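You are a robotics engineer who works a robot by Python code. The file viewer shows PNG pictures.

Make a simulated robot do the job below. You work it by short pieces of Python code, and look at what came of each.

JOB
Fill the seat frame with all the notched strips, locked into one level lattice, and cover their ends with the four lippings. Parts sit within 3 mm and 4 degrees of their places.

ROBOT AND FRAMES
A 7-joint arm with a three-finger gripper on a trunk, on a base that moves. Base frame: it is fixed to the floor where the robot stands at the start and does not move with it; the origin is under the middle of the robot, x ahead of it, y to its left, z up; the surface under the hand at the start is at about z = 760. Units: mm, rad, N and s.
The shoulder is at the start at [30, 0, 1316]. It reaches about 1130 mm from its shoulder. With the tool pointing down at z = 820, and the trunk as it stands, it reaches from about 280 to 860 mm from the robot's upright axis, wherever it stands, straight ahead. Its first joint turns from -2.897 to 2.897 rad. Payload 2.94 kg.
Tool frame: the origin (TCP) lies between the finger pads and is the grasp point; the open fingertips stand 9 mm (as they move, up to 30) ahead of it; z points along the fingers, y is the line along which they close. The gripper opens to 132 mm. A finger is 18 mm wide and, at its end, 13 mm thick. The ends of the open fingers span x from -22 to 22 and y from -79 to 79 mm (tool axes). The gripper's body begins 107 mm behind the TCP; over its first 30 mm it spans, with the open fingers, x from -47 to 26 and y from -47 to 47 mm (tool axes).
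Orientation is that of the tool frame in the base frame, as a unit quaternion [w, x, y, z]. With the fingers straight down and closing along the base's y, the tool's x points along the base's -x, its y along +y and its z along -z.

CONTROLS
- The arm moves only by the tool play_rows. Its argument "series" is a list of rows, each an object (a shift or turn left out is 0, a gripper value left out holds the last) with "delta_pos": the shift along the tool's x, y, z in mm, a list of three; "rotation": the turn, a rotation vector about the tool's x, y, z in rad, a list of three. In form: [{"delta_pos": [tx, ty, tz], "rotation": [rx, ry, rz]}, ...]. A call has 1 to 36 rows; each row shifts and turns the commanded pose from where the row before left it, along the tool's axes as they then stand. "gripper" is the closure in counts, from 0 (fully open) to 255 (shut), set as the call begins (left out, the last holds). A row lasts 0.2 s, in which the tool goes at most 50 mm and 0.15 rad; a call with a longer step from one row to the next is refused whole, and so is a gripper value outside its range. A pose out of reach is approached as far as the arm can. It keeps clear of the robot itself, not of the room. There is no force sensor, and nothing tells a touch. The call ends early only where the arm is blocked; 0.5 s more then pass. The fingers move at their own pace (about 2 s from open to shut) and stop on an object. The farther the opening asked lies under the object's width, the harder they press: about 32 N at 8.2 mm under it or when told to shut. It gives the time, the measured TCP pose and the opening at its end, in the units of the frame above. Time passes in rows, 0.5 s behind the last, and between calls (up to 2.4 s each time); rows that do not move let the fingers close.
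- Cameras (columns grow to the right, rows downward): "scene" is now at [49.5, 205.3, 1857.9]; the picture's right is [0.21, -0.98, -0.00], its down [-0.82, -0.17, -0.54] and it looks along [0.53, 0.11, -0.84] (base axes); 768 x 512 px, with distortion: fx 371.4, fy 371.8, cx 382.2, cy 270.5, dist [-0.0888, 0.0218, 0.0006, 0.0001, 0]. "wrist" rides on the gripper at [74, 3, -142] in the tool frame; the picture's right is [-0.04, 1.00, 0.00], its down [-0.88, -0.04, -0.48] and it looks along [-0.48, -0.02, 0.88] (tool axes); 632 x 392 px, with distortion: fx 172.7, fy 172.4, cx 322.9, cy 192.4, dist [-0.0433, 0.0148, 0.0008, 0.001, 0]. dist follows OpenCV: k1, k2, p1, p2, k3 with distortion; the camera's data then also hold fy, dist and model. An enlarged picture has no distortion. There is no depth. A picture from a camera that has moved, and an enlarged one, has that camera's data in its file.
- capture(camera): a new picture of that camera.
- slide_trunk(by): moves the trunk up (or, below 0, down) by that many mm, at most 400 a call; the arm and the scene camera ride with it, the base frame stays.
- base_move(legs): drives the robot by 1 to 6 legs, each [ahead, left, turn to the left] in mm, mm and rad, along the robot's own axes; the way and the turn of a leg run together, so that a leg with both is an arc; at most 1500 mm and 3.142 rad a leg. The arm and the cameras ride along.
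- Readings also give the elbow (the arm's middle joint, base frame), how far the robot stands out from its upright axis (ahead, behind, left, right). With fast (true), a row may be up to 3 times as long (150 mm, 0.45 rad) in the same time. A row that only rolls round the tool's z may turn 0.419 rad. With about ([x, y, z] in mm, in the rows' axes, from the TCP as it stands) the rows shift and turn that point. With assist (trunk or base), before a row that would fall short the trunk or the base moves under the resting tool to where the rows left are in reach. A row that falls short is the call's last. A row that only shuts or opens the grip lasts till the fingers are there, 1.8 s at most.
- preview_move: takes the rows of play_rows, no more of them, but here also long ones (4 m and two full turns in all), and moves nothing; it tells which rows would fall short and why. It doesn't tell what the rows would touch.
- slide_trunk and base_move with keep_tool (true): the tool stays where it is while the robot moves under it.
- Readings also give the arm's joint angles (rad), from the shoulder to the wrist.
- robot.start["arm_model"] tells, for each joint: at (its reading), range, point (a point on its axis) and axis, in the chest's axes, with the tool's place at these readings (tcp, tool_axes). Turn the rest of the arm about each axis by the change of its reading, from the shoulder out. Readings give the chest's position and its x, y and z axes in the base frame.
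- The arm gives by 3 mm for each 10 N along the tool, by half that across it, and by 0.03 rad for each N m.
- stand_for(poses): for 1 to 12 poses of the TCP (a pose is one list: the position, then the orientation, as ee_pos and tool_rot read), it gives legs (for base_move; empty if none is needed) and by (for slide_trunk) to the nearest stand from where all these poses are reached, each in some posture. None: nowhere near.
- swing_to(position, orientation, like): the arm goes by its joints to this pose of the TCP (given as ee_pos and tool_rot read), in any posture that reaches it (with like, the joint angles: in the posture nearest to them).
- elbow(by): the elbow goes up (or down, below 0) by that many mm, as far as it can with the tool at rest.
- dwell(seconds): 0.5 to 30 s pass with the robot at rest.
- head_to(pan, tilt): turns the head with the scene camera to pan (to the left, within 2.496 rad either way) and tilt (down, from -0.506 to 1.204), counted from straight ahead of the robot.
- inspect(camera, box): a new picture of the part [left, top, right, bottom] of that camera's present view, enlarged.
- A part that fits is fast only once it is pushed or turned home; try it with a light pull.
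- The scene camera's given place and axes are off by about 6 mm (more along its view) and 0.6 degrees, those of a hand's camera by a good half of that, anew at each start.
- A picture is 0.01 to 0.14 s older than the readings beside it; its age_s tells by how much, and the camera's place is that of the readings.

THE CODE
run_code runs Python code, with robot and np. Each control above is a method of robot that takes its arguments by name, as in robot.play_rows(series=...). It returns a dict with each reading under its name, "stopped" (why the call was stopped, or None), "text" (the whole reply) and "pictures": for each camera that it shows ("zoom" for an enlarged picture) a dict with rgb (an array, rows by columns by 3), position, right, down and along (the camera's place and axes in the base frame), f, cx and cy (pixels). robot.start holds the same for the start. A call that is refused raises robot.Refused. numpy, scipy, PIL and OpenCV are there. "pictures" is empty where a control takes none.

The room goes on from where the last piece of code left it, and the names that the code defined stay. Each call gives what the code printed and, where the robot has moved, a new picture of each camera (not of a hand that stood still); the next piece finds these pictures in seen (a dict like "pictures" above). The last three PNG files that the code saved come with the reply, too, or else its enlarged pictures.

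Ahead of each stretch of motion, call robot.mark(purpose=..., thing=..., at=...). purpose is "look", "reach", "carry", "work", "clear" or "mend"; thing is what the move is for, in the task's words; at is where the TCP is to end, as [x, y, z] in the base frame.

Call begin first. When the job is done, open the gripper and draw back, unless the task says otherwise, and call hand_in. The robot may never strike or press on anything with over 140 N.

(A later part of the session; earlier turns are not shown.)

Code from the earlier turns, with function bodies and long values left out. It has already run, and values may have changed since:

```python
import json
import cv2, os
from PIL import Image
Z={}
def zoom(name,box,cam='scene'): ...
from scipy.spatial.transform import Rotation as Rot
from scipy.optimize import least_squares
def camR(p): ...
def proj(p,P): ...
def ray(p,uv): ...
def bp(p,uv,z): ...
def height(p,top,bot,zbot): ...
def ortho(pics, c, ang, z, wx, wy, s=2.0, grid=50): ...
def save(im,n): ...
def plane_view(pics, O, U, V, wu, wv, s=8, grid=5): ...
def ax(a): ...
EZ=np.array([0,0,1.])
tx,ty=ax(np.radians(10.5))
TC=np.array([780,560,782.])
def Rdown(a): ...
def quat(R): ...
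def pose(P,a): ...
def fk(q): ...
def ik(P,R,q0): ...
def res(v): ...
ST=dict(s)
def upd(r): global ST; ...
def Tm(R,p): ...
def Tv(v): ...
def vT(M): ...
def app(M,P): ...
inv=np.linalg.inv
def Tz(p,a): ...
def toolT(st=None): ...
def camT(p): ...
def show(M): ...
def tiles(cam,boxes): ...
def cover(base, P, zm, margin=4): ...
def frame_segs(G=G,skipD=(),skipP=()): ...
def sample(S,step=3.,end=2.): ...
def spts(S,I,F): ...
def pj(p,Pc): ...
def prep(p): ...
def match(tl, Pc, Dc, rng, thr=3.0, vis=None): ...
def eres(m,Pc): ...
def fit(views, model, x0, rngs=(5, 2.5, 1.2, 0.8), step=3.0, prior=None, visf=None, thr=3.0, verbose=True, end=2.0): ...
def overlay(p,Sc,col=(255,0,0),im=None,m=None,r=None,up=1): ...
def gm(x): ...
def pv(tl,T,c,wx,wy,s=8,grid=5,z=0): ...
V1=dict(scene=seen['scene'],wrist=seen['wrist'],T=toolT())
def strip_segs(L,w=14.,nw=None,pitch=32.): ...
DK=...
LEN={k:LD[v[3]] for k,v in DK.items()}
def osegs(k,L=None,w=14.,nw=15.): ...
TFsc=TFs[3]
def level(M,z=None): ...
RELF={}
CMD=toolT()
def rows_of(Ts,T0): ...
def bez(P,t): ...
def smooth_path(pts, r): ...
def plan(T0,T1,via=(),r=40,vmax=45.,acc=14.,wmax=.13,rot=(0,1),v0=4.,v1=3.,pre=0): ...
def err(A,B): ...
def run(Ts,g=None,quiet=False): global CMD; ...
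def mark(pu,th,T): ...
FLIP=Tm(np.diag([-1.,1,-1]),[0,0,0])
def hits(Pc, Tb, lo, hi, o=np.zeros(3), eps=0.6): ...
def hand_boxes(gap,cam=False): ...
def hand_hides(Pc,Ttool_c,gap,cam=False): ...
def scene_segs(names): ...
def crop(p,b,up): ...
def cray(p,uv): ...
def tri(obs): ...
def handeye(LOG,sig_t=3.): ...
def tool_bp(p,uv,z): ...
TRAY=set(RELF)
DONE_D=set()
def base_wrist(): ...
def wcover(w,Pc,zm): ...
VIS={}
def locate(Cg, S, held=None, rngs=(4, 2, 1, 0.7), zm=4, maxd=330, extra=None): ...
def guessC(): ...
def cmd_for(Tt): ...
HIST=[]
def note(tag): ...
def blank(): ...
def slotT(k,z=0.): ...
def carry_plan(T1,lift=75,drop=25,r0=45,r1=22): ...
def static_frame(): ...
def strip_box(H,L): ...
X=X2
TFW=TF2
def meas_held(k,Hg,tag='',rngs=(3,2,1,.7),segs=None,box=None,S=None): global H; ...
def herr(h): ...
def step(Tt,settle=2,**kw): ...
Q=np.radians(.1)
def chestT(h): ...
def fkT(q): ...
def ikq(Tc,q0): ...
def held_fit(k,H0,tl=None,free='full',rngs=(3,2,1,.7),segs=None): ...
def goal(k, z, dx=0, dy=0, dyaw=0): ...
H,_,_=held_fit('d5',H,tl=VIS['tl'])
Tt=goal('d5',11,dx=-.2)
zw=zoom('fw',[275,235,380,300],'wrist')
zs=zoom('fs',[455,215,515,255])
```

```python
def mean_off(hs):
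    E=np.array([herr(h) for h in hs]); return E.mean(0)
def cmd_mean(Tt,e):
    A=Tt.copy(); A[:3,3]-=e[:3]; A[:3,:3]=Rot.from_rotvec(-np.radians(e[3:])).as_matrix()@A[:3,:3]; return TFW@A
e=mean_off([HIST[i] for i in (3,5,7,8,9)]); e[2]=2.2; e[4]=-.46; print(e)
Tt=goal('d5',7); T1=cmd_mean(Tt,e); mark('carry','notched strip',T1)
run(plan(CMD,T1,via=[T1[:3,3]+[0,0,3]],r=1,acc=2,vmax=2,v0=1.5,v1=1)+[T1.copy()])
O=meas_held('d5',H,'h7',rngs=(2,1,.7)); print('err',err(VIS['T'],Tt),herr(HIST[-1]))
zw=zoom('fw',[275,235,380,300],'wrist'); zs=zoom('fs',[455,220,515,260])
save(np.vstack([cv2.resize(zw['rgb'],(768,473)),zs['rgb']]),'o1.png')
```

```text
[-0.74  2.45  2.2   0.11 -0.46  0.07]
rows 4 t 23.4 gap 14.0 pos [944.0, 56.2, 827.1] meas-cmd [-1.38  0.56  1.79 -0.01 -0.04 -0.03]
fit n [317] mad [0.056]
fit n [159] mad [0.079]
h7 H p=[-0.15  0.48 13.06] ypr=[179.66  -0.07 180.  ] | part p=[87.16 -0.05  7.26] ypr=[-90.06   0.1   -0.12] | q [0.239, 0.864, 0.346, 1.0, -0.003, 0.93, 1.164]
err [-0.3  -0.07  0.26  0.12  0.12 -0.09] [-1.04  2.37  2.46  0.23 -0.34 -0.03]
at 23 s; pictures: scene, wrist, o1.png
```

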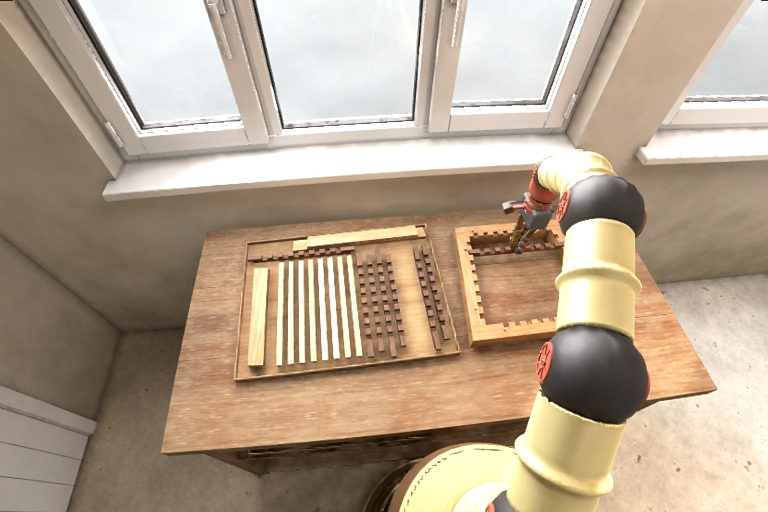

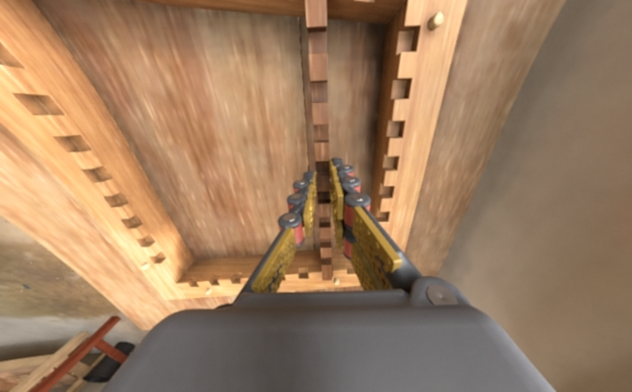

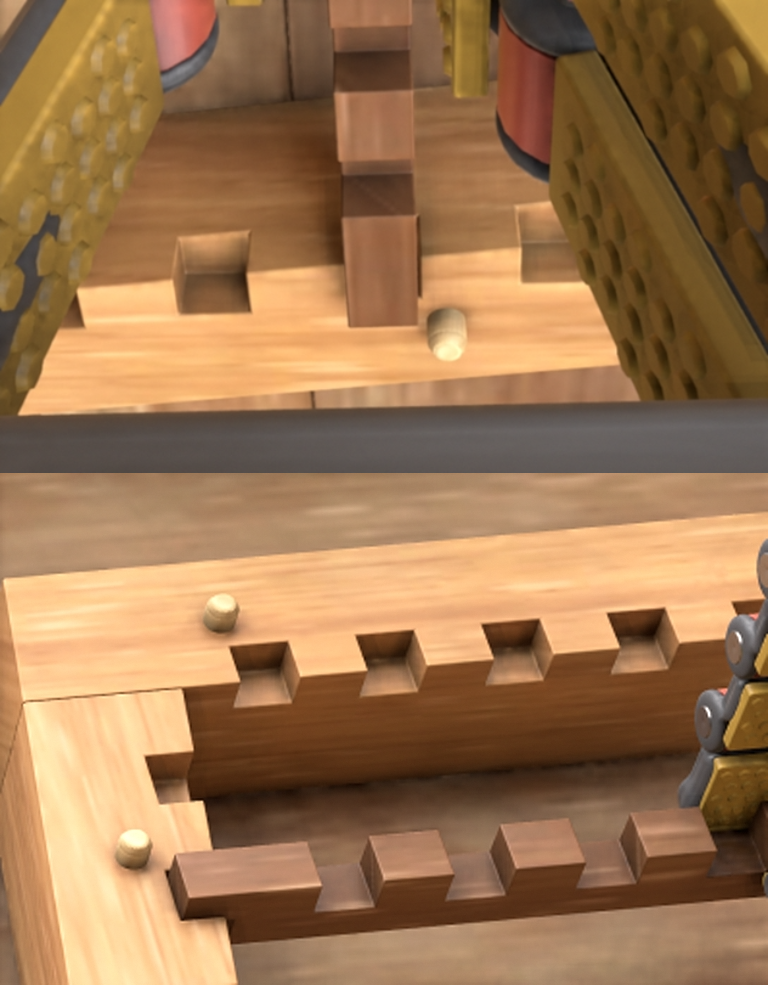

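```python
Tt=goal('d5',-3); T1=cmd_mean(Tt,e); mark('work','notched strip',T1)
run(plan(CMD,T1,acc=3,vmax=4,v0=2,v1=1)+[T1.copy()])
DONE_D.add(1)
O=meas_held('d5',H,'home',rngs=(3,2,1,.7)); print('err',err(VIS['T'],Tt),herr(HIST[-1]))
zw=zoom('fw',[275,235,380,300],'wrist'); zs=zoom('fs',[455,220,515,260])
save(np.vstack([cv2.resize(zw['rgb'],(768,473)),zs['rgb']]),'o1.png')
```

```text
rows 5 t 24.4 gap 14.0 pos [944.4, 55.5, 819.6] meas-cmd [-0.99 -0.14  4.28 -0.01 -0.2   0.  ]
fit n [288] mad [0.052]
fit n [154] mad [0.072]
home H p=[-0.13  0.46 13.01] ypr=[179.68   0.03 180.  ] | part p=[87.3  -0.11  0.24] ypr=[-90.06  -0.06   0.02] | q [0.239, 0.876, 0.347, 0.993, -0.003, 0.923, 1.164]
err [-0.19 -0.14  3.2   0.04 -0.02 -0.04] [-0.93  2.31  5.4   0.14 -0.48  0.03]
at 24 s; pictures: scene, wrist, o1.png
```

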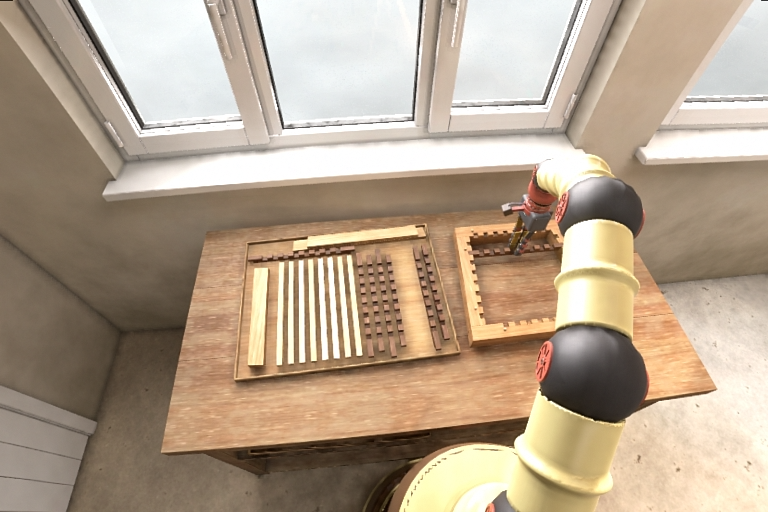

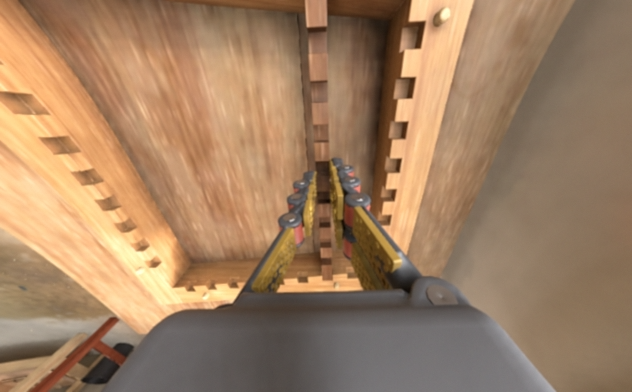

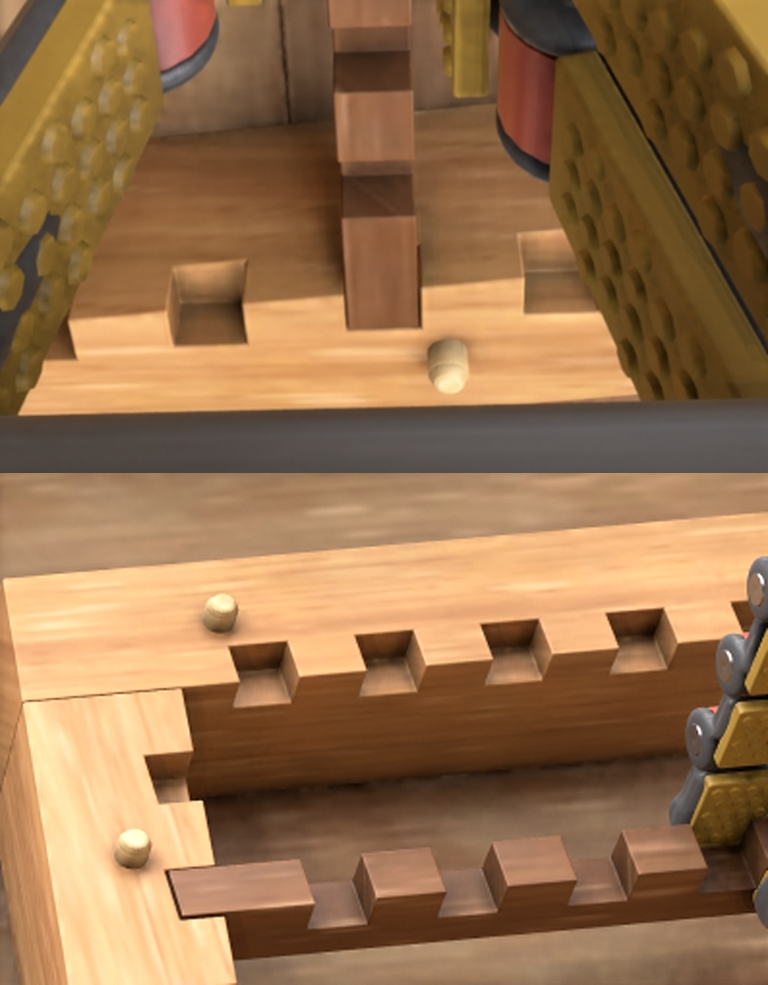

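```python
Tt=goal('d5',2.2); T1=cmd_mean(Tt,e); mark('work','notched strip',T1)
run(plan(CMD,T1,acc=3,vmax=4,v0=2,v1=1)+[T1.copy()])
O=meas_held('d5',H,'pull',rngs=(3,2,1,.7)); print('err',err(VIS['T'],Tt),herr(HIST[-1]))
zw=zoom('fw',[275,235,380,300],'wrist'); zs=zoom('fs',[455,220,515,260])
save(np.vstack([cv2.resize(zw['rgb'],(768,473)),zs['rgb']]),'o1.png')
```

```text
rows 3 t 25.4 gap 14.0 pos [944.5, 56.6, 823.1] meas-cmd [-0.91  1.    2.63 -0.12 -0.06 -0.02]
fit n [307] mad [0.059]
fit n [153] mad [0.069]
pull H p=[-0.12  0.47 13.06] ypr=[179.66   0.06 180.  ] | part p=[87.07  0.31  2.66] ypr=[-90.03  -0.05  -0.08] | q [0.239, 0.867, 0.347, 0.998, -0.002, 0.925, 1.162]
err [-0.42  0.3   0.51 -0.03  0.08 -0.05] [-1.16  2.75  2.71  0.08 -0.38  0.01]
at 25 s; pictures: scene, wrist, o1.png
```

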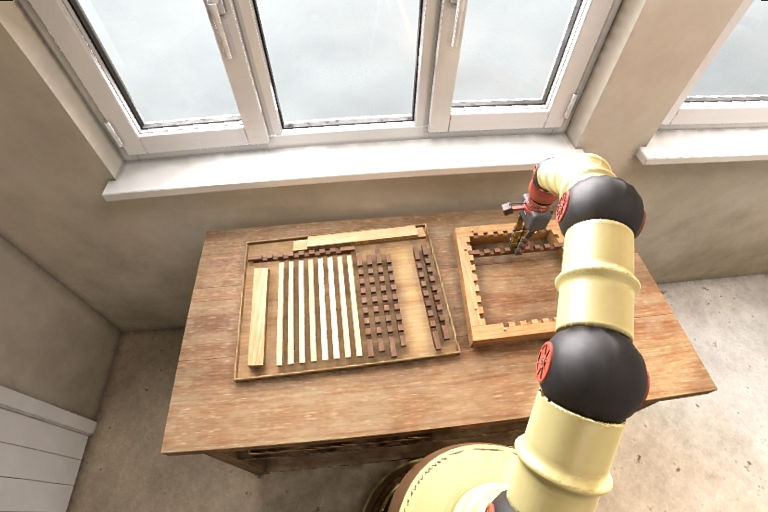

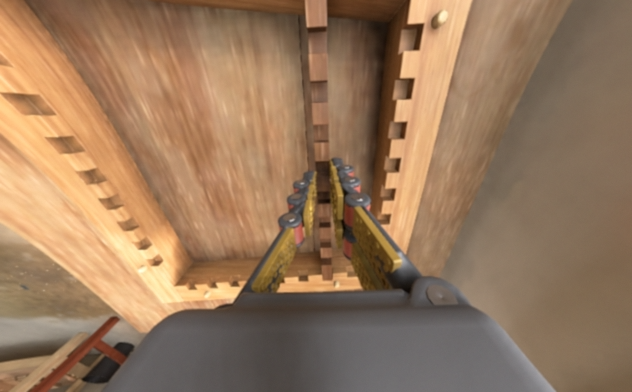

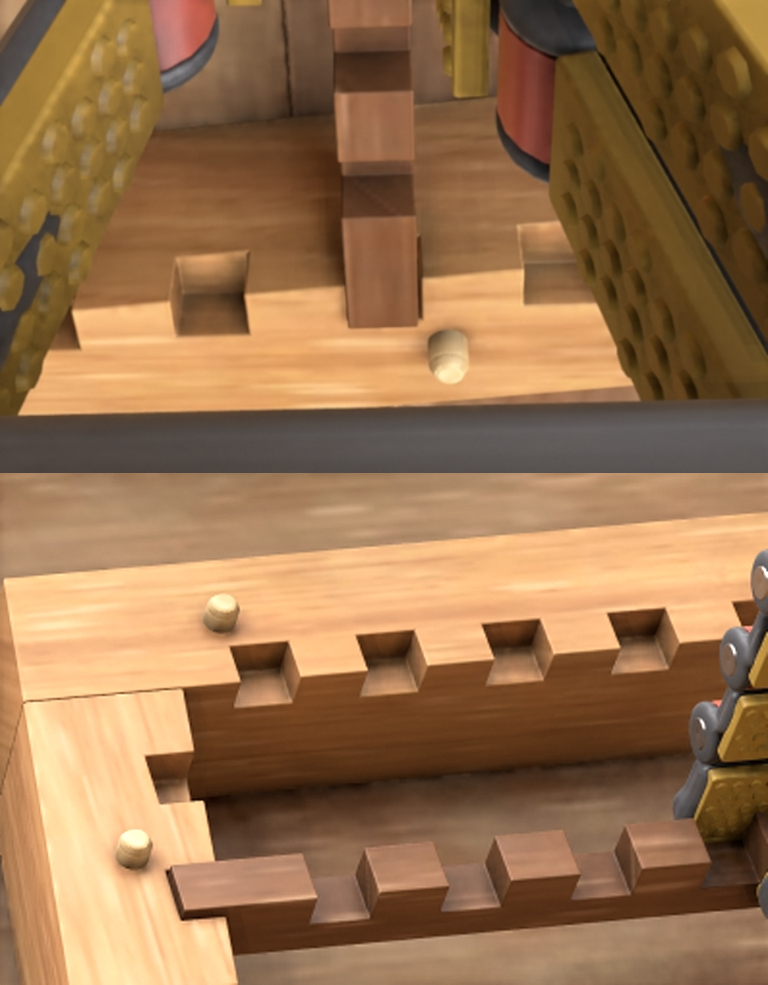

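```python
Tt=goal('d5',-1.5,dx=-1.0,dy=1.0); T1=cmd_mean(Tt,e); mark('work','notched strip',T1)
run(plan(CMD,T1,via=[T1[:3,3]+[0,0,3]],r=1,acc=3,vmax=3,v0=2,v1=1))
mark('clear','notched strip',T1); run([CMD.copy()],g=219)
O=meas_held('d5',H,'open',rngs=(2,1,.7)); print(herr(HIST[-1]))
PLACED={'d5':O}
# tray rim beside d7, from the earlier scene tiles
Tr=TFsc@RELF['d7']
save(np.vstack([plane_view([Z['c']],app(Tz(TC,np.radians(10.5)),[-215,-262,-10]),-ty,EZ,80,50,8),pv(V1['t_t'],Tr,(0,-10),50,80,8,z=-10)]),'o1.png')
```

```text
rows 2 t 26.0 gap 14.0 pos [944.1, 56.9, 820.3] meas-cmd [-0.15  0.51  3.49  0.04 -0.37  0.16]
rows 1 t 27.1 gap 18.3 pos [942.7, 57.2, 818.3] meas-cmd [-1.55  0.81  1.49 -0.13 -0.22  0.  ]
fit n [290] mad [0.048]
fit n [154] mad [0.075]
open H p=[-1.57  0.73 12.04] ypr=[ 179.64    0.13 -180.  ] | part p=[86.75  0.58  0.09] ypr=[-89.95  -0.11  -0.09] | q [0.237, 0.871, 0.351, 1.0, -0.003, 0.92, 1.164]
[-0.73  3.5   2.77  0.07 -0.37  0.09]
at 27 s; pictures: scene, wrist, o1.png
```

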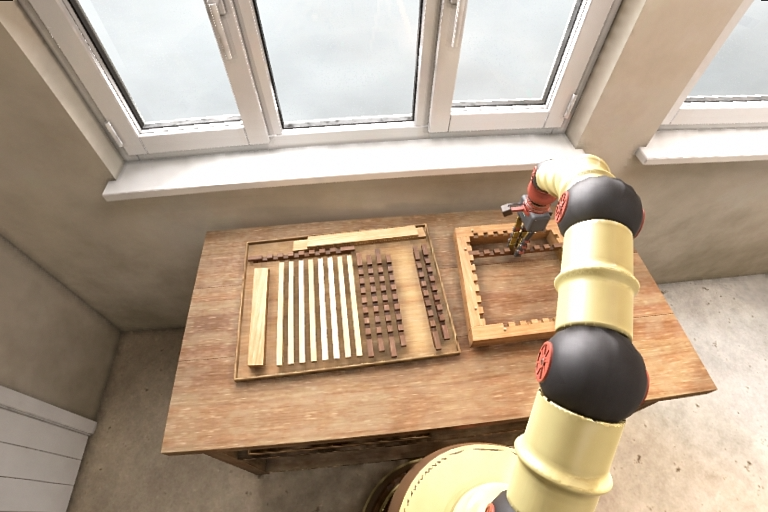

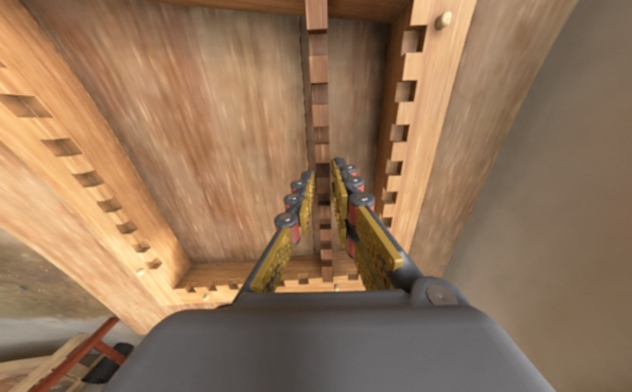

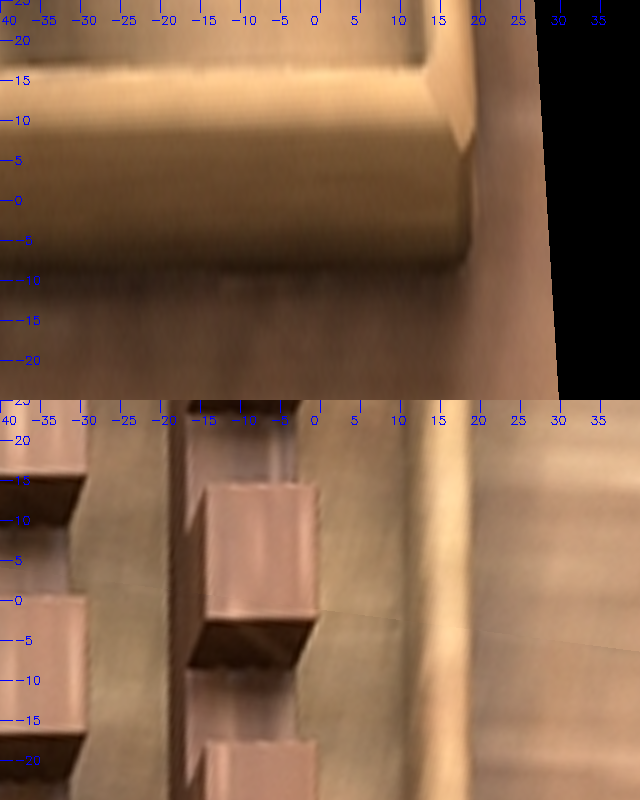

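```python
FREE=[h for h in HIST if h['tag'] in('hover','down','closed','carry','dwell','zero','h17','h11','h7','pull','open')]
def feat(T): return np.r_[T[0,3],T[1,3],T[2,3],np.arctan2(T[1,0],-T[0,0])]
def offs(Tt):
    F=np.array([feat(h['T']) for h in FREE]); E=np.array([herr(h) for h in FREE]); n=len(F); age=np.arange(n,dtype=float)
    def K(A,B):
        d=(A[:,None]-B[None])/[260,260,300,2.2]; return np.exp(-.5*(d**2).sum(-1))
    f=feat(Tt)[None]; m=E.mean(0)
    k=K(f,F)[0]+.08*np.exp(-(n-age)/6); KK=K(F,F)+.08*np.exp(-np.abs(age[:,None]-age)/6)+.25*np.eye(n)
    return m+k@np.linalg.solve(KK,E-m)
def aim(Tt): return cmd_mean(Tt,offs(Tt))
def free_add(): FREE.append(HIST[-1])
def tray_static(skip=()): return np.vstack([scene_segs([k for k in TRAY if k not in skip])]+[static_frame()]) if [k for k in TRAY if k not in skip] else static_frame()
def refit_part(k,tl=None,C=None,rngs=(2.5,1.5,.8),segs=None):
    tl=tl or VIS['tl']; C=VIS['C'] if C is None else C; S=osegs(k,w=13.6) if segs is None else segs; T0=RELF[k]; gap=ST['finger_gap']
    x,info=fit([tl],lambda x,_:app(C@T0@Tz([x[0],x[1],0],x[2]),S),np.zeros(3),rngs=rngs,step=2,visf=lambda x,_,Pc:~hand_hides(Pc,inv(X),gap),verbose=False,prior=lambda v:v*[.3,.05,5])
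    RELF[k]=T0@Tz([x[0],x[1],0],x[2]); print(' ',k,'moved',np.r_[x[:2],np.degrees(x[2])],'n',len(info['R'][0]))
TIP=27.3
def graspT(k,side,depth,up=0,along=0.,flip=FLIP):
    # side: +1 if the free room is on the part's +y side; the other pad passes 0.9 mm from the part
    sh=side*(ST['finger_gap']/2-6.8-.9)
    return RELF[k]@Tz([along,sh,TIP-depth+up],0)@flip
def to_hover(k,side,thing='notched strip',g=None,lift=48,**kw):
    Tt=graspT(k,side,0,up=5,**kw); T1=aim(Tt); a=CMD[:3,3]; b=T1[:3,3]; zt=a[2]+lift
    L=np.linalg.norm((a-b)[:2])+(zt-a[2])+(zt-b[2])-25
    Ts=plan(CMD,T1,via=[np.r_[a[:2],zt],np.r_[b[:2],zt]],r=[28,35],rot=(25/L,1-12/L),wmax=.145)+[T1.copy()]
    mark('reach',thing,T1); run(Ts,g=g)
    T=locate(guessC(),tray_static(),rngs=(5,3,1.5,.8),maxd=300); note('hover'); free_add(); refit_part(k)
    Tt=graspT(k,side,0,up=5,**kw); print('hover err',err(T,Tt))
def wshot(box=(272,145,377,210)):
    return cv2.resize(zoom('fw',list(box),'wrist')['rgb'],(768,473))
to_hover('d6',+1); save(wshot(),'o1.png')
```

```text
rows 18 t 31.7 gap 18.3 pos [784.0, 334.6, 819.9] meas-cmd [-0.77  0.86  0.95  0.01 -0.04  0.19]
fit n [1090] mad [0.095]
  d6 moved [-0.04 -0.37 -0.11] n 219
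hover err [ 1.6  -0.54  0.55 -0.06  0.03  0.32]
at 32 s; pictures: scene, wrist, o1.png
```

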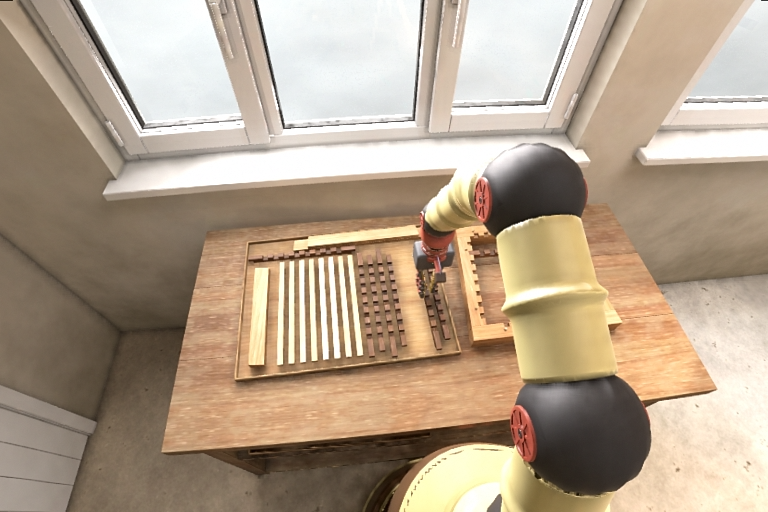

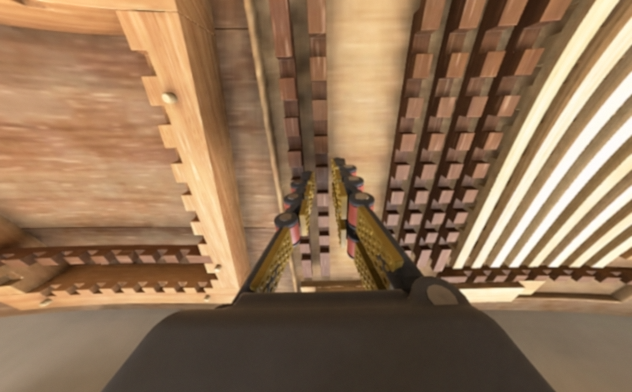

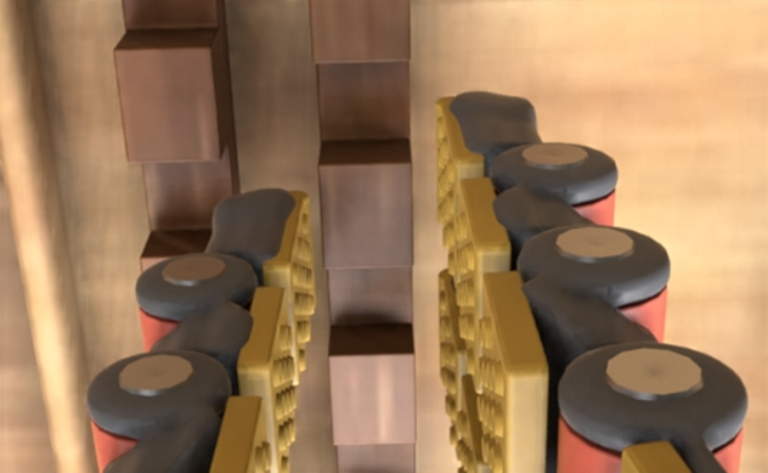

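```python
HG=Tm(Rot.from_euler('ZYX',[179.7,0,180],degrees=True).as_matrix(),[0,.47,0])
def graspT(k,side,depth,up=0,along=0.,gap=None):
    sh=side*((gap or ST['finger_gap'])/2-6.8-.9)
    return RELF[k]@Tz([along,sh,TIP-depth+up],0)@inv(HG)
def pick(k,side,depth,thing='notched strip',along=0.,near=()):
    global H
    Tt=graspT(k,side,depth,along=along); T1=aim(Tt); dz=CMD[2,3]-T1[2,3]
    mark('reach',thing,T1); run(plan(CMD,T1,via=[T1[:3,3]+[0,0,dz-2.5]],r=1.5,acc=4,vmax=6,v0=2,v1=2))
    T=locate(guessC(),tray_static(skip=(k,)+tuple(near)),rngs=(5,3,1.5,.8),maxd=300); note('down'); e=err(T,Tt); print('down err',e)
    if abs(e[2])>2.5 or abs(e[3:]).max()>1: print('NOT DOWN'); return False
    run([CMD.copy()],g=255); H=inv(T)@RELF[k]; H[1,3]=.47; H[:3,:3]=HG[:3,:3]; TRAY.discard(k)
    return True
def carry(k,z=24,thing='notched strip',lift=75,**kw):
    global H
    H,_,_=held_fit(k,H); print('H',show(H))
    Tt=goal(k,z,**kw); T1=aim(Tt); mark('carry',thing,T1); run(carry_plan(T1,lift=lift)+[T1.copy()])
    O=meas_held(k,H,'carry',rngs=(5,3,1.5,.7)); free_add(); print('err',err(VIS['T'],Tt)); return O
if pick('d6',+1,14,near=('d7',)) and 13<ST['finger_gap']<15: O=carry('d6')
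blank()
```

```text
rows 5 t 32.9 gap 18.3 pos [783.9, 333.7, 802.3] meas-cmd [-0.33  0.54  2.54 -0.12 -0.16  0.11]
fit n [821] mad [0.071]
down err [-0.04 -1.01  1.48 -0.08  0.14  0.09]
rows 1 t 33.8 gap 13.9 pos [783.2, 335.7, 800.9] meas-cmd [-1.03  2.54  1.14 -0.25 -0.06  0.11]
fit n [154] mad [0.076]
H p=[ 0.23  0.34 13.07] ypr=[ 179.85    0.16 -180.  ]
rows 19 t 38.5 gap 13.9 pos [773.1, 25.1, 843.2] meas-cmd [-0.29  0.97  0.94 -0.06 -0.02  0.04]
fit n [366] mad [0.038]
fit n [155] mad [0.061]
carry H p=[ 0.36 -0.   13.16] ypr=[ 179.81    0.21 -180.  ] | part p=[-86.76  -1.62  23.79] ypr=[-89.94  -0.11  -0.22] | q [0.358, 0.45, 0.557, 1.464, -0.002, 0.672, 1.04]
err [ 1.13 -1.73 -0.12 -0.06  0.22  0.02]
at 39 s; pictures: scene, wrist, o1.png
```

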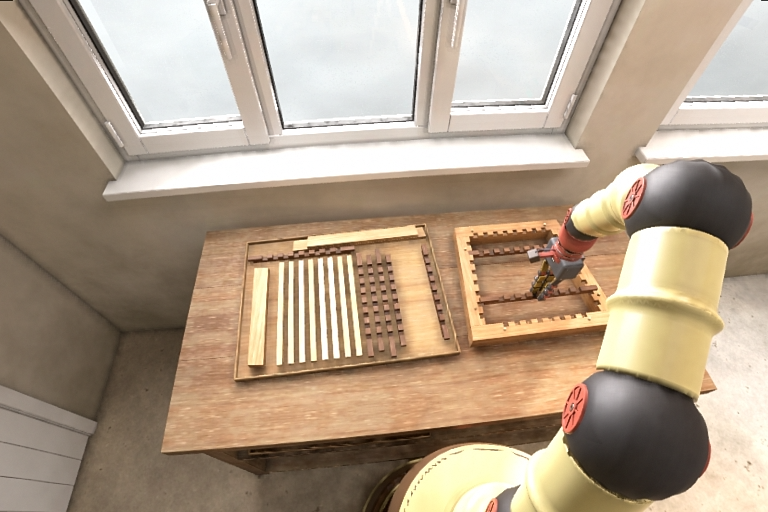

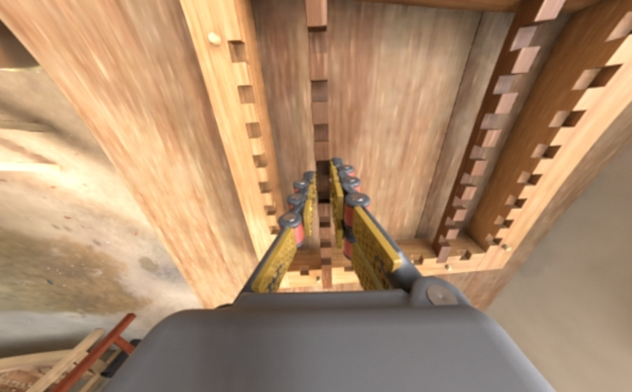

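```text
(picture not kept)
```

```python
def lower(k,z,tag,thing='notched strip',pu='carry',gain=.3,hold=2.5,**kw):
    # the sideways correction comes first; the aim mixes the learnt mean with the last sight
    Tt=goal(k,z,**kw); e=offs(Tt); el=herr(FREE[-1]); e=e+gain*(el-e); T1=cmd_mean(Tt,e); dz=CMD[2,3]-T1[2,3]
    mark(pu,thing,T1); run(plan(CMD,T1,via=[T1[:3,3]+[0,0,max(dz-hold,.5)]],r=1,acc=2.5,vmax=3,v0=1.5,v1=1.2),quiet=True)
    O=meas_held(k,H,tag,rngs=(3,1.5,.7)); pit=np.degrees(O[2,0]); ok=abs(O[2,3]-z)<1.5 and abs(pit)<.45
    print('  ends z',(O[2,3]+np.array([1,-1])*O[2,0]*LEN[k]/2).round(2),'err',err(VIS['T'],Tt),'OK' if ok else 'CAUGHT')
    return ok,O
def seat(k):
    Tt=goal(k,-2,dx=-1.1,dy=1.0); T1=aim(Tt); mark('work','notched strip',T1); dz=CMD[2,3]-T1[2,3]
    run(plan(CMD,T1,via=[T1[:3,3]+[0,0,dz*.6]],r=2,acc=3,vmax=3.5,v0=2,v1=1.5),quiet=True)
    mark('clear','notched strip',T1); run([CMD.copy()],g=219); DONE_D.add(DK[k][3])
    O=meas_held(k,H,'open',rngs=(3,1.5,.7)); free_add(); PLACED[k]=O; print('  placed off',err(O,slotT(k))); return O
def put_dark(k):
    ok,O=lower(k,16.5,'h17')
    if not ok: return False
    free_add(); ok,O=lower(k,6.5,'h7',hold=4)
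    if not ok: return False
    O=seat(k); return abs(O[2,3])<1
print(put_dark('d6')); blank()
```

```text
fit n [351] mad [0.031]
fit n [151] mad [0.074]
h17 H p=[ 0.38  0.05 13.14] ypr=[ 179.78    0.25 -180.  ] | part p=[-86.97   0.36  16.56] ypr=[-89.88  -0.13  -0.19] | q [0.356, 0.457, 0.564, 1.464, -0.002, 0.658, 1.042]
  ends z [16.94 16.17] err [ 0.52  0.37  0.04 -0.09  0.19  0.08] OK
fit n [330] mad [0.026]
fit n [159] mad [0.077]
h7 H p=[ 0.36  0.15 13.15] ypr=[179.69   0.18 180.  ] | part p=[-87.94  -0.17   6.55] ypr=[-89.83   0.01   0.19] | q [0.361, 0.468, 0.571, 1.461, 0.009, 0.637, 1.03]
  ends z [6.53 6.57] err [-0.57 -0.14  0.06 -0.06 -0.19  0.08] OK
rows 1 t 42.2 gap 18.4 pos [771.0, 27.1, 817.9] meas-cmd [-0.27  1.47  1.47 -0.04  0.19 -0.  ]
fit n [308] mad [0.029]
fit n [146] mad [0.071]
open H p=[ 0.06  1.49 11.11] ypr=[ 179.82    0.3  -180.  ] | part p=[-88.23   0.38  -0.21] ypr=[-90.06  -0.06  -0.14] | q [0.358, 0.48, 0.578, 1.457, 0.002, 0.628, 1.037]
  placed off [-0.73  0.38 -0.21 -0.06  0.15 -0.05]
True
at 42 s; pictures: scene, wrist, o1.png
```

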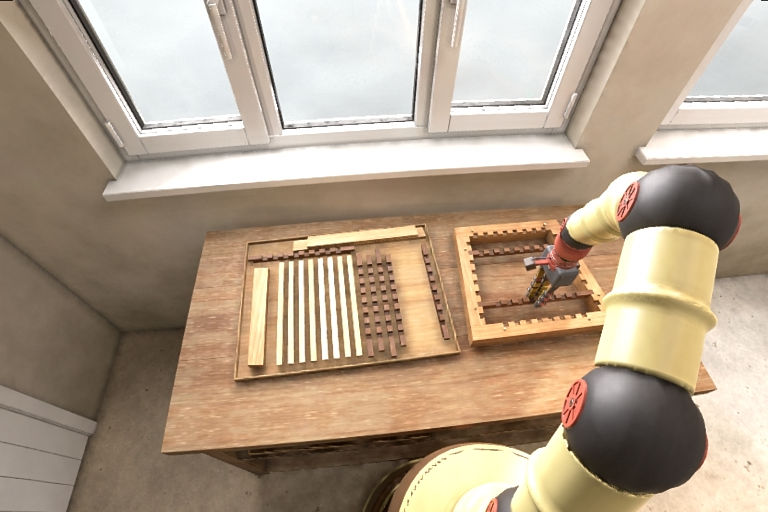

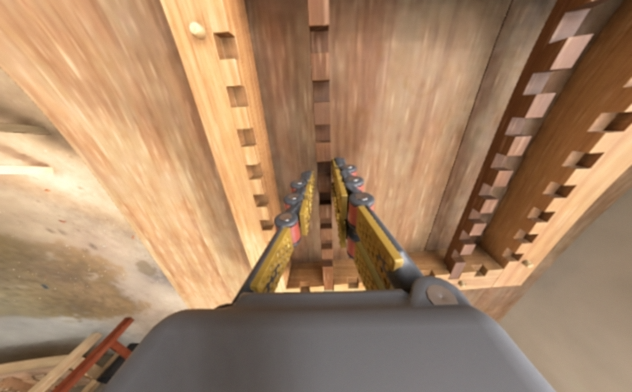

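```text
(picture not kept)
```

```python
to_hover('d7',+1)
zz=zoom('fw',[255,20,413,118],'wrist'); Wd=camT(zz)@VIS['C']@RELF['d7']
save(np.vstack([wshot(),cv2.resize(pv([zz],Wd,(-80,-8),40,64,12,z=-6),(768,480))]),'o1.png')
```

```text
rows 18 t 46.8 gap 18.4 pos [801.0, 308.5, 818.7] meas-cmd [-2.32 -0.19 -0.25 -0.23 -0.26  0.14]
fit n [841] mad [0.074]
  d7 moved [-0.01 -0.32 -0.05] n 215
hover err [-0.43  0.49 -1.37 -0.23 -0.05  0.18]
at 47 s; pictures: scene, wrist, o1.png
```

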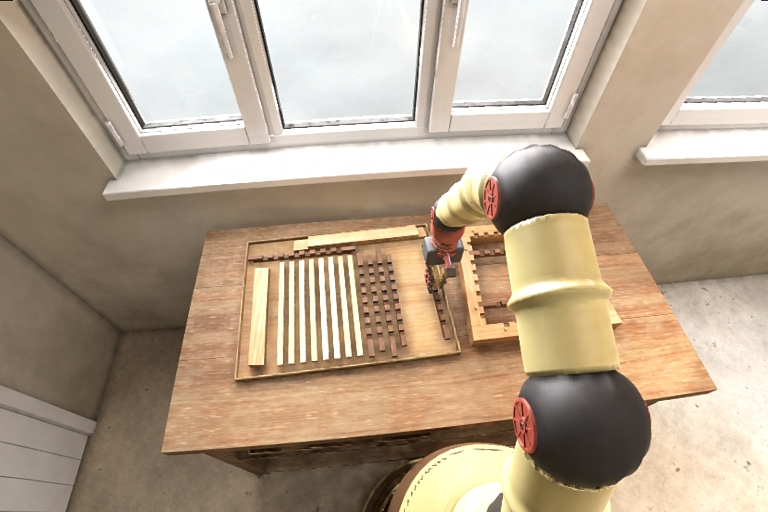

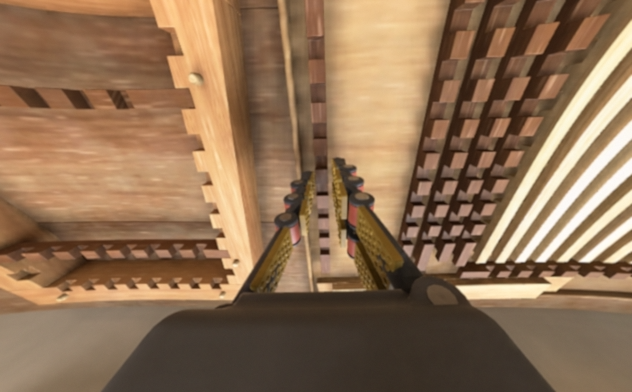

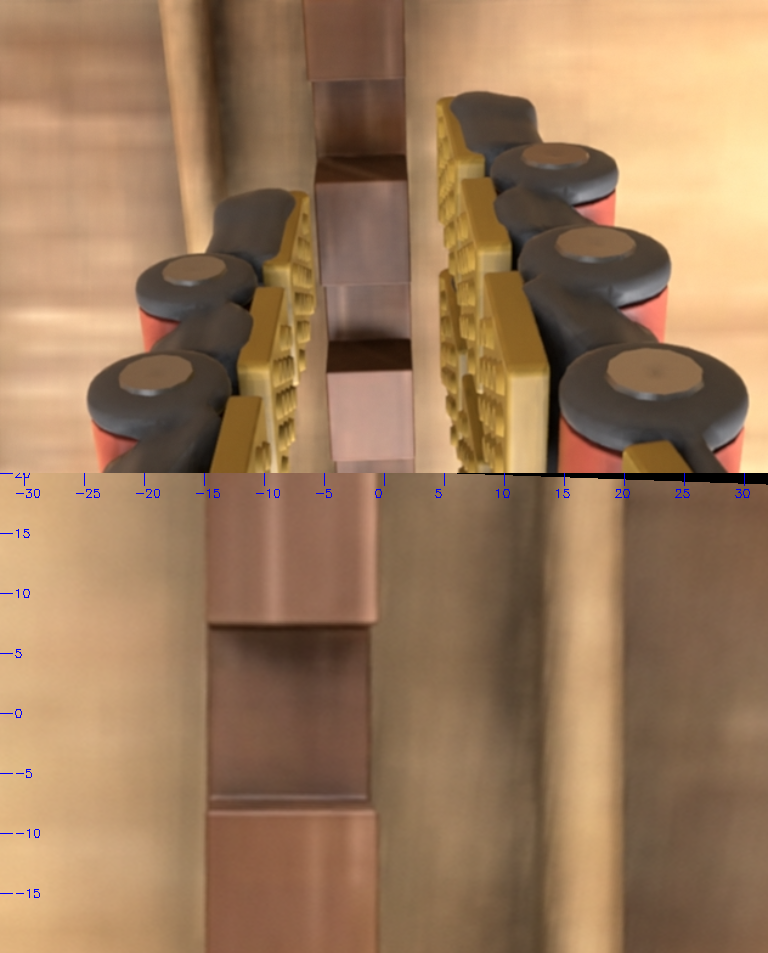

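```python
def pick(k,side,depth,thing='notched strip',along=0.,near=(),slide=0.):
    global H
    Tv0=aim(graspT(k,side,3,along=along)); Tt=graspT(k,side,depth,along=along); Tt[:3,3]+=RELF[k][:3,1]*side*slide; T1=aim(Tt)
    via=[np.r_[Tv0[:2,3],CMD[2,3]-2]]+([Tv0[:3,3],np.r_[T1[:2,3],Tv0[2,3]-3]] if slide else [])
    mark('reach',thing,T1); run(plan(CMD,T1,via=via,r=1.5,acc=4,vmax=6,v0=2,v1=2),quiet=True)
    T=locate(guessC(),tray_static(skip=(k,)+tuple(near)),rngs=(5,3,1.5,.8),maxd=300); note('down'); e=err(T,Tt); print('down err',e)
    if abs(e[2])>2.5 or abs(e[3:]).max()>1: print('NOT DOWN'); return False
    run([CMD.copy()],g=255); H=inv(T)@RELF[k]; H[1,3]=.4; H[:3,:3]=HG[:3,:3]; TRAY.discard(k)
    return 13<ST['finger_gap']<15
if pick('d7',+1,14,slide=1.5):
    O=carry('d7'); print(put_dark('d7'))
blank()
```

```text
fit n [689] mad [0.07]
down err [ 0.33 -0.79  1.37  0.3   0.04  0.14]
rows 1 t 48.9 gap 13.8 pos [803.0, 311.5, 802.9] meas-cmd [-0.28  1.71  2.44  0.12  0.09  0.23]
fit n [159] mad [0.052]
H p=[ 0.11  0.44 14.11] ypr=[179.77   0.05 180.  ]
rows 19 t 53.6 gap 0.1 pos [874.8, 42.6, 844.1] meas-cmd [-1.49 -0.72  0.59 -0.06 -0.16  0.1 ]
fit n [427] mad [0.036]
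fit n [51] mad [0.093]
carry H p=[-1.26  1.43 14.98] ypr=[179.99  -0.51 180.  ] | part p=[17.25 -1.57 23.2 ] ypr=[-90.18   0.5    0.04] | q [0.281, 0.653, 0.456, 1.21, -0.002, 0.82, 1.119]
err [-1.25 -0.19  0.06 -0.06 -0.04  0.05]
fit n [416] mad [0.042]
fit n [53] mad [0.193]
h17 H p=[-4.88  1.78 23.71] ypr=[-179.8     2.31 -180.  ] | part p=[17.89 -3.77  8.35] ypr=[-90.41  -2.73  -0.09] | q [0.276, 0.66, 0.461, 1.208, -0.012, 0.808, 1.131]
  ends z [15.93  0.78] err [ 0.1  -0.11  0.57  0.1   0.09 -0.21] CAUGHT
False
at 54 s; pictures: scene, wrist, o1.png
```

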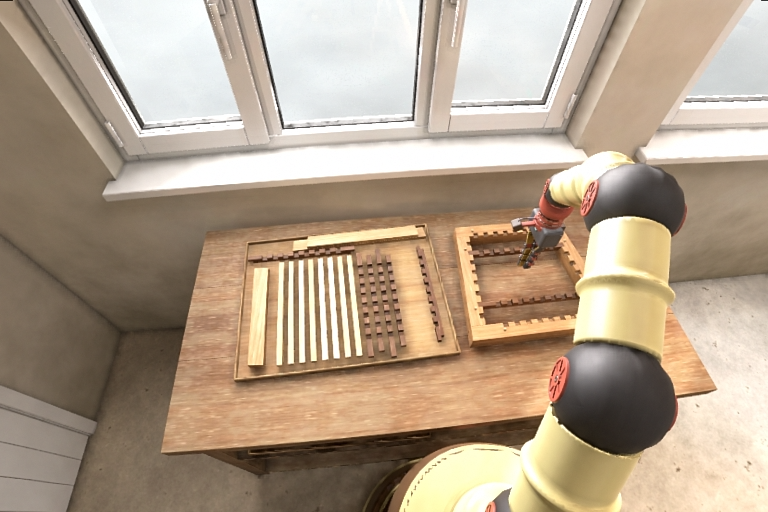

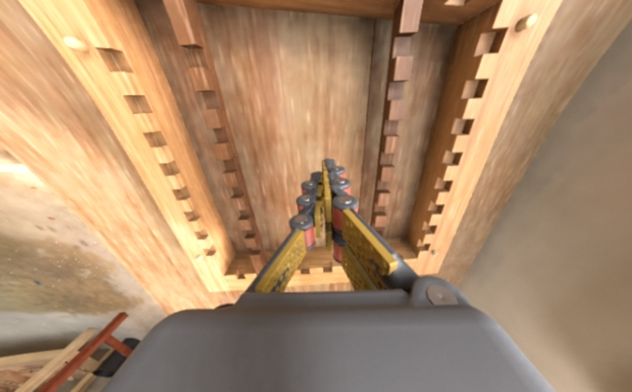

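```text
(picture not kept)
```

```python
def scene_view(Pf_,skip=()):
    sc=robot.capture(camera='scene')['pictures']['scene']
    S=tray_static(skip); P=np.vstack([spts(S,*sample(S,10))[0],Pf_]); tl=tiles('scene',cover(sc,app(TFsc,P),6))
    Cg=inv(camT(sc))@TFsc; Tc=inv(camT(sc))@TFsc@inv(TFW)@toolT()
    x,info=fit([tl],lambda x,k:app(Cg@Tv(x),S),np.zeros(6),rngs=(5,3,1.5,.8),visf=lambda x,k,Pc:~hand_hides(Pc,Tc,ST['finger_gap'],True))
    return Cg@Tv(x),tl
C,tl=scene_view(app(RELF['d7'],[(x,0,0) for x in range(-180,181,20)]))
Wf=camT(tl[0])@C
save(pv(tl,Wf@RELF['d7'],(0,0),400,200,2.6,grid=20),'o1.png')
zz=zoom('x',[400,235,470,282]); zz2=zoom('x2',[400,305,470,352]); save(np.vstack([zz['rgb'],zz2['rgb']]),'o2.png')
```

```text
fit n [3385] mad [0.08]
at 54 s; pictures: o1.png, o2.png
```

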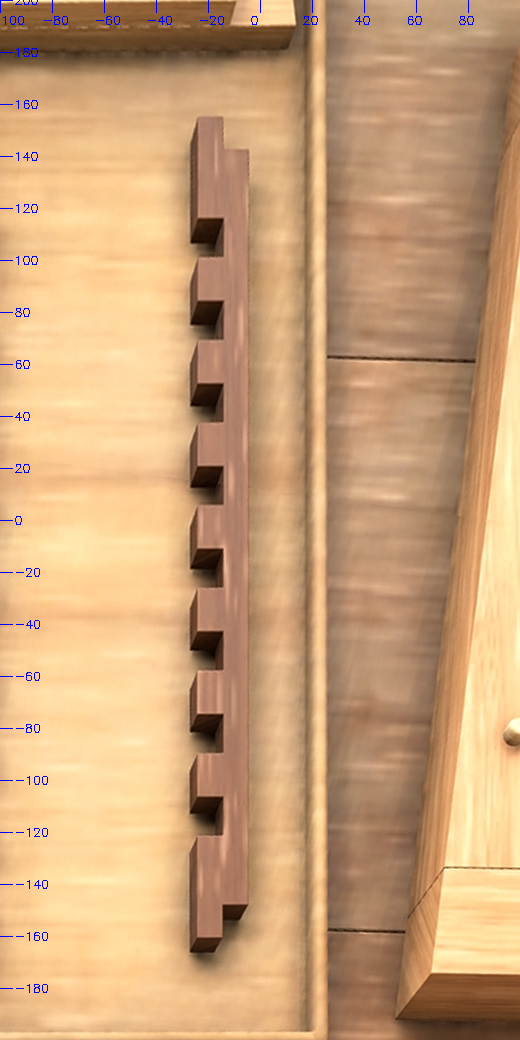

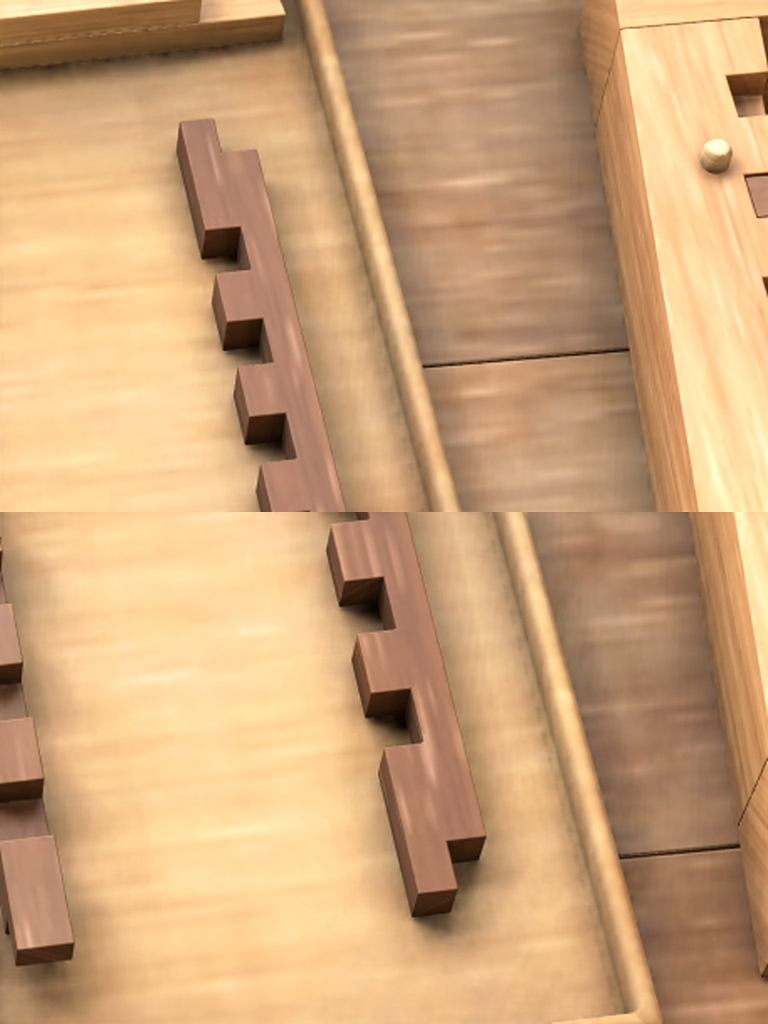

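```python
import glob
fs=sorted(glob.glob('pics/*.json'),key=lambda f:int(os.path.basename(f).split('_')[0])); print(len(fs))
print(open(fs[-1]).read()[:600])
L=[]
for f in fs:
    j=json.load(open(f)); L.append((os.path.basename(f)[:-5],j))
last=None
for n,j in L:
    pos=tuple(j['position'])
    if 'wrist' in n: print(n,pos)
blank()
```

```text
391
{"position": [235.3, 427.9, 1673.1], "right": [0.0502, -0.9987, -0.0009], "down": [-0.8161, -0.0405, -0.5765], "along": [0.5758, 0.0296, -0.8171], "f": 3993.0, "cx": -188.1, "cy": -371.1, "age_s": 0.111}
000_wrist (449.3, -124.4, 1251.1)
001_wrist (449.3, -124.4, 1251.1)
018_wrist (449.3, -124.4, 1251.1)
023_wrist (631.0, 111.4, 1250.0)
036_wrist (630.6, 111.6, 1061.6)
053_wrist (708.5, 353.7, 985.2)
054_wrist (708.5, 353.7, 985.2)
075_wrist (701.4, 353.7, 962.7)
090_wrist (701.4, 353.7, 962.7)
092_wrist (703.7, 354.8, 943.6)
106_wrist (703.7, 354.8, 943.6)
108_wrist (703.1, 354.0, 942.5)
121_wrist (703.1, 354.0, 942.5)
126_wrist (703.1, 354.0, 942.5)
129_wrist (934.7, 131.7, 990.5)
136_wrist (934.7, 131.7, 990.5)
141_wrist (934.7, 131.7, 990.5)
143_wrist (933.3, 131.1, 985.8)
152_wrist (933.3, 131.1, 985.8)
154_wrist (933.5, 131.0, 985.8)
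163_wrist (933.5, 131.0, 985.8)
165_wrist (933.8, 128.2, 982.7)
174_wrist (933.8, 128.2, 982.7)
176_wrist (933.9, 128.4, 982.6)
185_wrist (933.9, 128.4, 982.6)
187_wrist (935.5, 130.6, 979.7)
197_wrist (935.5, 130.6, 979.7)
199_wrist (937.5, 130.1, 972.4)
211_wrist (937.5, 130.1, 972.4)
213_wrist (934.9, 130.1, 969.7)
225_wrist (934.9, 130.1, 969.7)
227_wrist (935.3, 129.8, 962.1)
238_wrist (935.3, 129.8, 962.1)
240_wrist (935.2, 130.0, 965.3)
252_wrist (935.2, 130.0, 965.3)
255_wrist (933.9, 132.3, 961.7)
265_wrist (933.9, 132.3, 961.7)
267_wrist (710.1, 322.0, 963.7)
278_wrist (710.1, 322.0, 963.7)
280_wrist (710.4, 321.5, 945.3)
291_wrist (709.4, 324.5, 943.7)
296_wrist (764.1, 97.4, 987.1)
304_wrist (764.1, 97.4, 987.1)
306_wrist (765.2, 100.0, 979.4)
317_wrist (760.3, 99.5, 968.8)
329_wrist (760.8, 99.0, 961.3)
338_wrist (760.8, 99.0, 961.3)
340_wrist (727.9, 297.9, 961.1)
352_wrist (727.9, 297.9, 961.1)
354_wrist (728.4, 298.5, 944.6)
364_wrist (728.4, 298.4, 945.1)
369_wrist (865.9, 117.0, 987.5)
381_wrist (865.4, 120.4, 981.3)
392_wrist (865.4, 120.4, 981.3)
at 54 s; pictures: o1.png
```

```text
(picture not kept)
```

```python
def load(n):
    j=json.load(open('pics/%s.json'%n)); j={k:(np.array(v) if isinstance(v,list) else v) for k,v in j.items()}; j['rgb']=np.array(Image.open('pics/%s.png'%n).convert('RGB')); return j
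def canon(names,c=(0.,-0.02),f=1400,W=420,Hh=520):
    out=np.zeros((Hh,W,3),np.uint8); u,v=np.meshgrid(np.arange(W),np.arange(Hh)); x=(u-W/2)/f+c[0]; y=(v-Hh/2)/f+c[1]
    for p in names:
        if isinstance(p,str): p=load(p)
        U=(x*p['f']+p['cx']).astype(np.float32); V=(y*p['f']+p['cy']).astype(np.float32); h,w=p['rgb'].shape[:2]
        m=(U>0)&(U<w-1)&(V>0)&(V<h-1); out[m]=cv2.remap(np.ascontiguousarray(p['rgb']),U,V,cv2.INTER_CUBIC)[m]
    return out
def grp(a,b): return [n for n,j in L if a<int(n.split('_')[0])<b and 'zoom' in n and j['position'][2]<1300]
row=[canon(grp(121,126)),canon(grp(291,296)),canon(grp(364,369))]
row2=[canon(grp(92,106)),canon(grp(296,304)),canon(grp(354,364))]
save(cv2.convertScaleAbs(np.vstack([np.hstack(row),np.hstack(row2)]),alpha=1.35),'o1.png')
```

```text
at 54 s; pictures: o1.png
```

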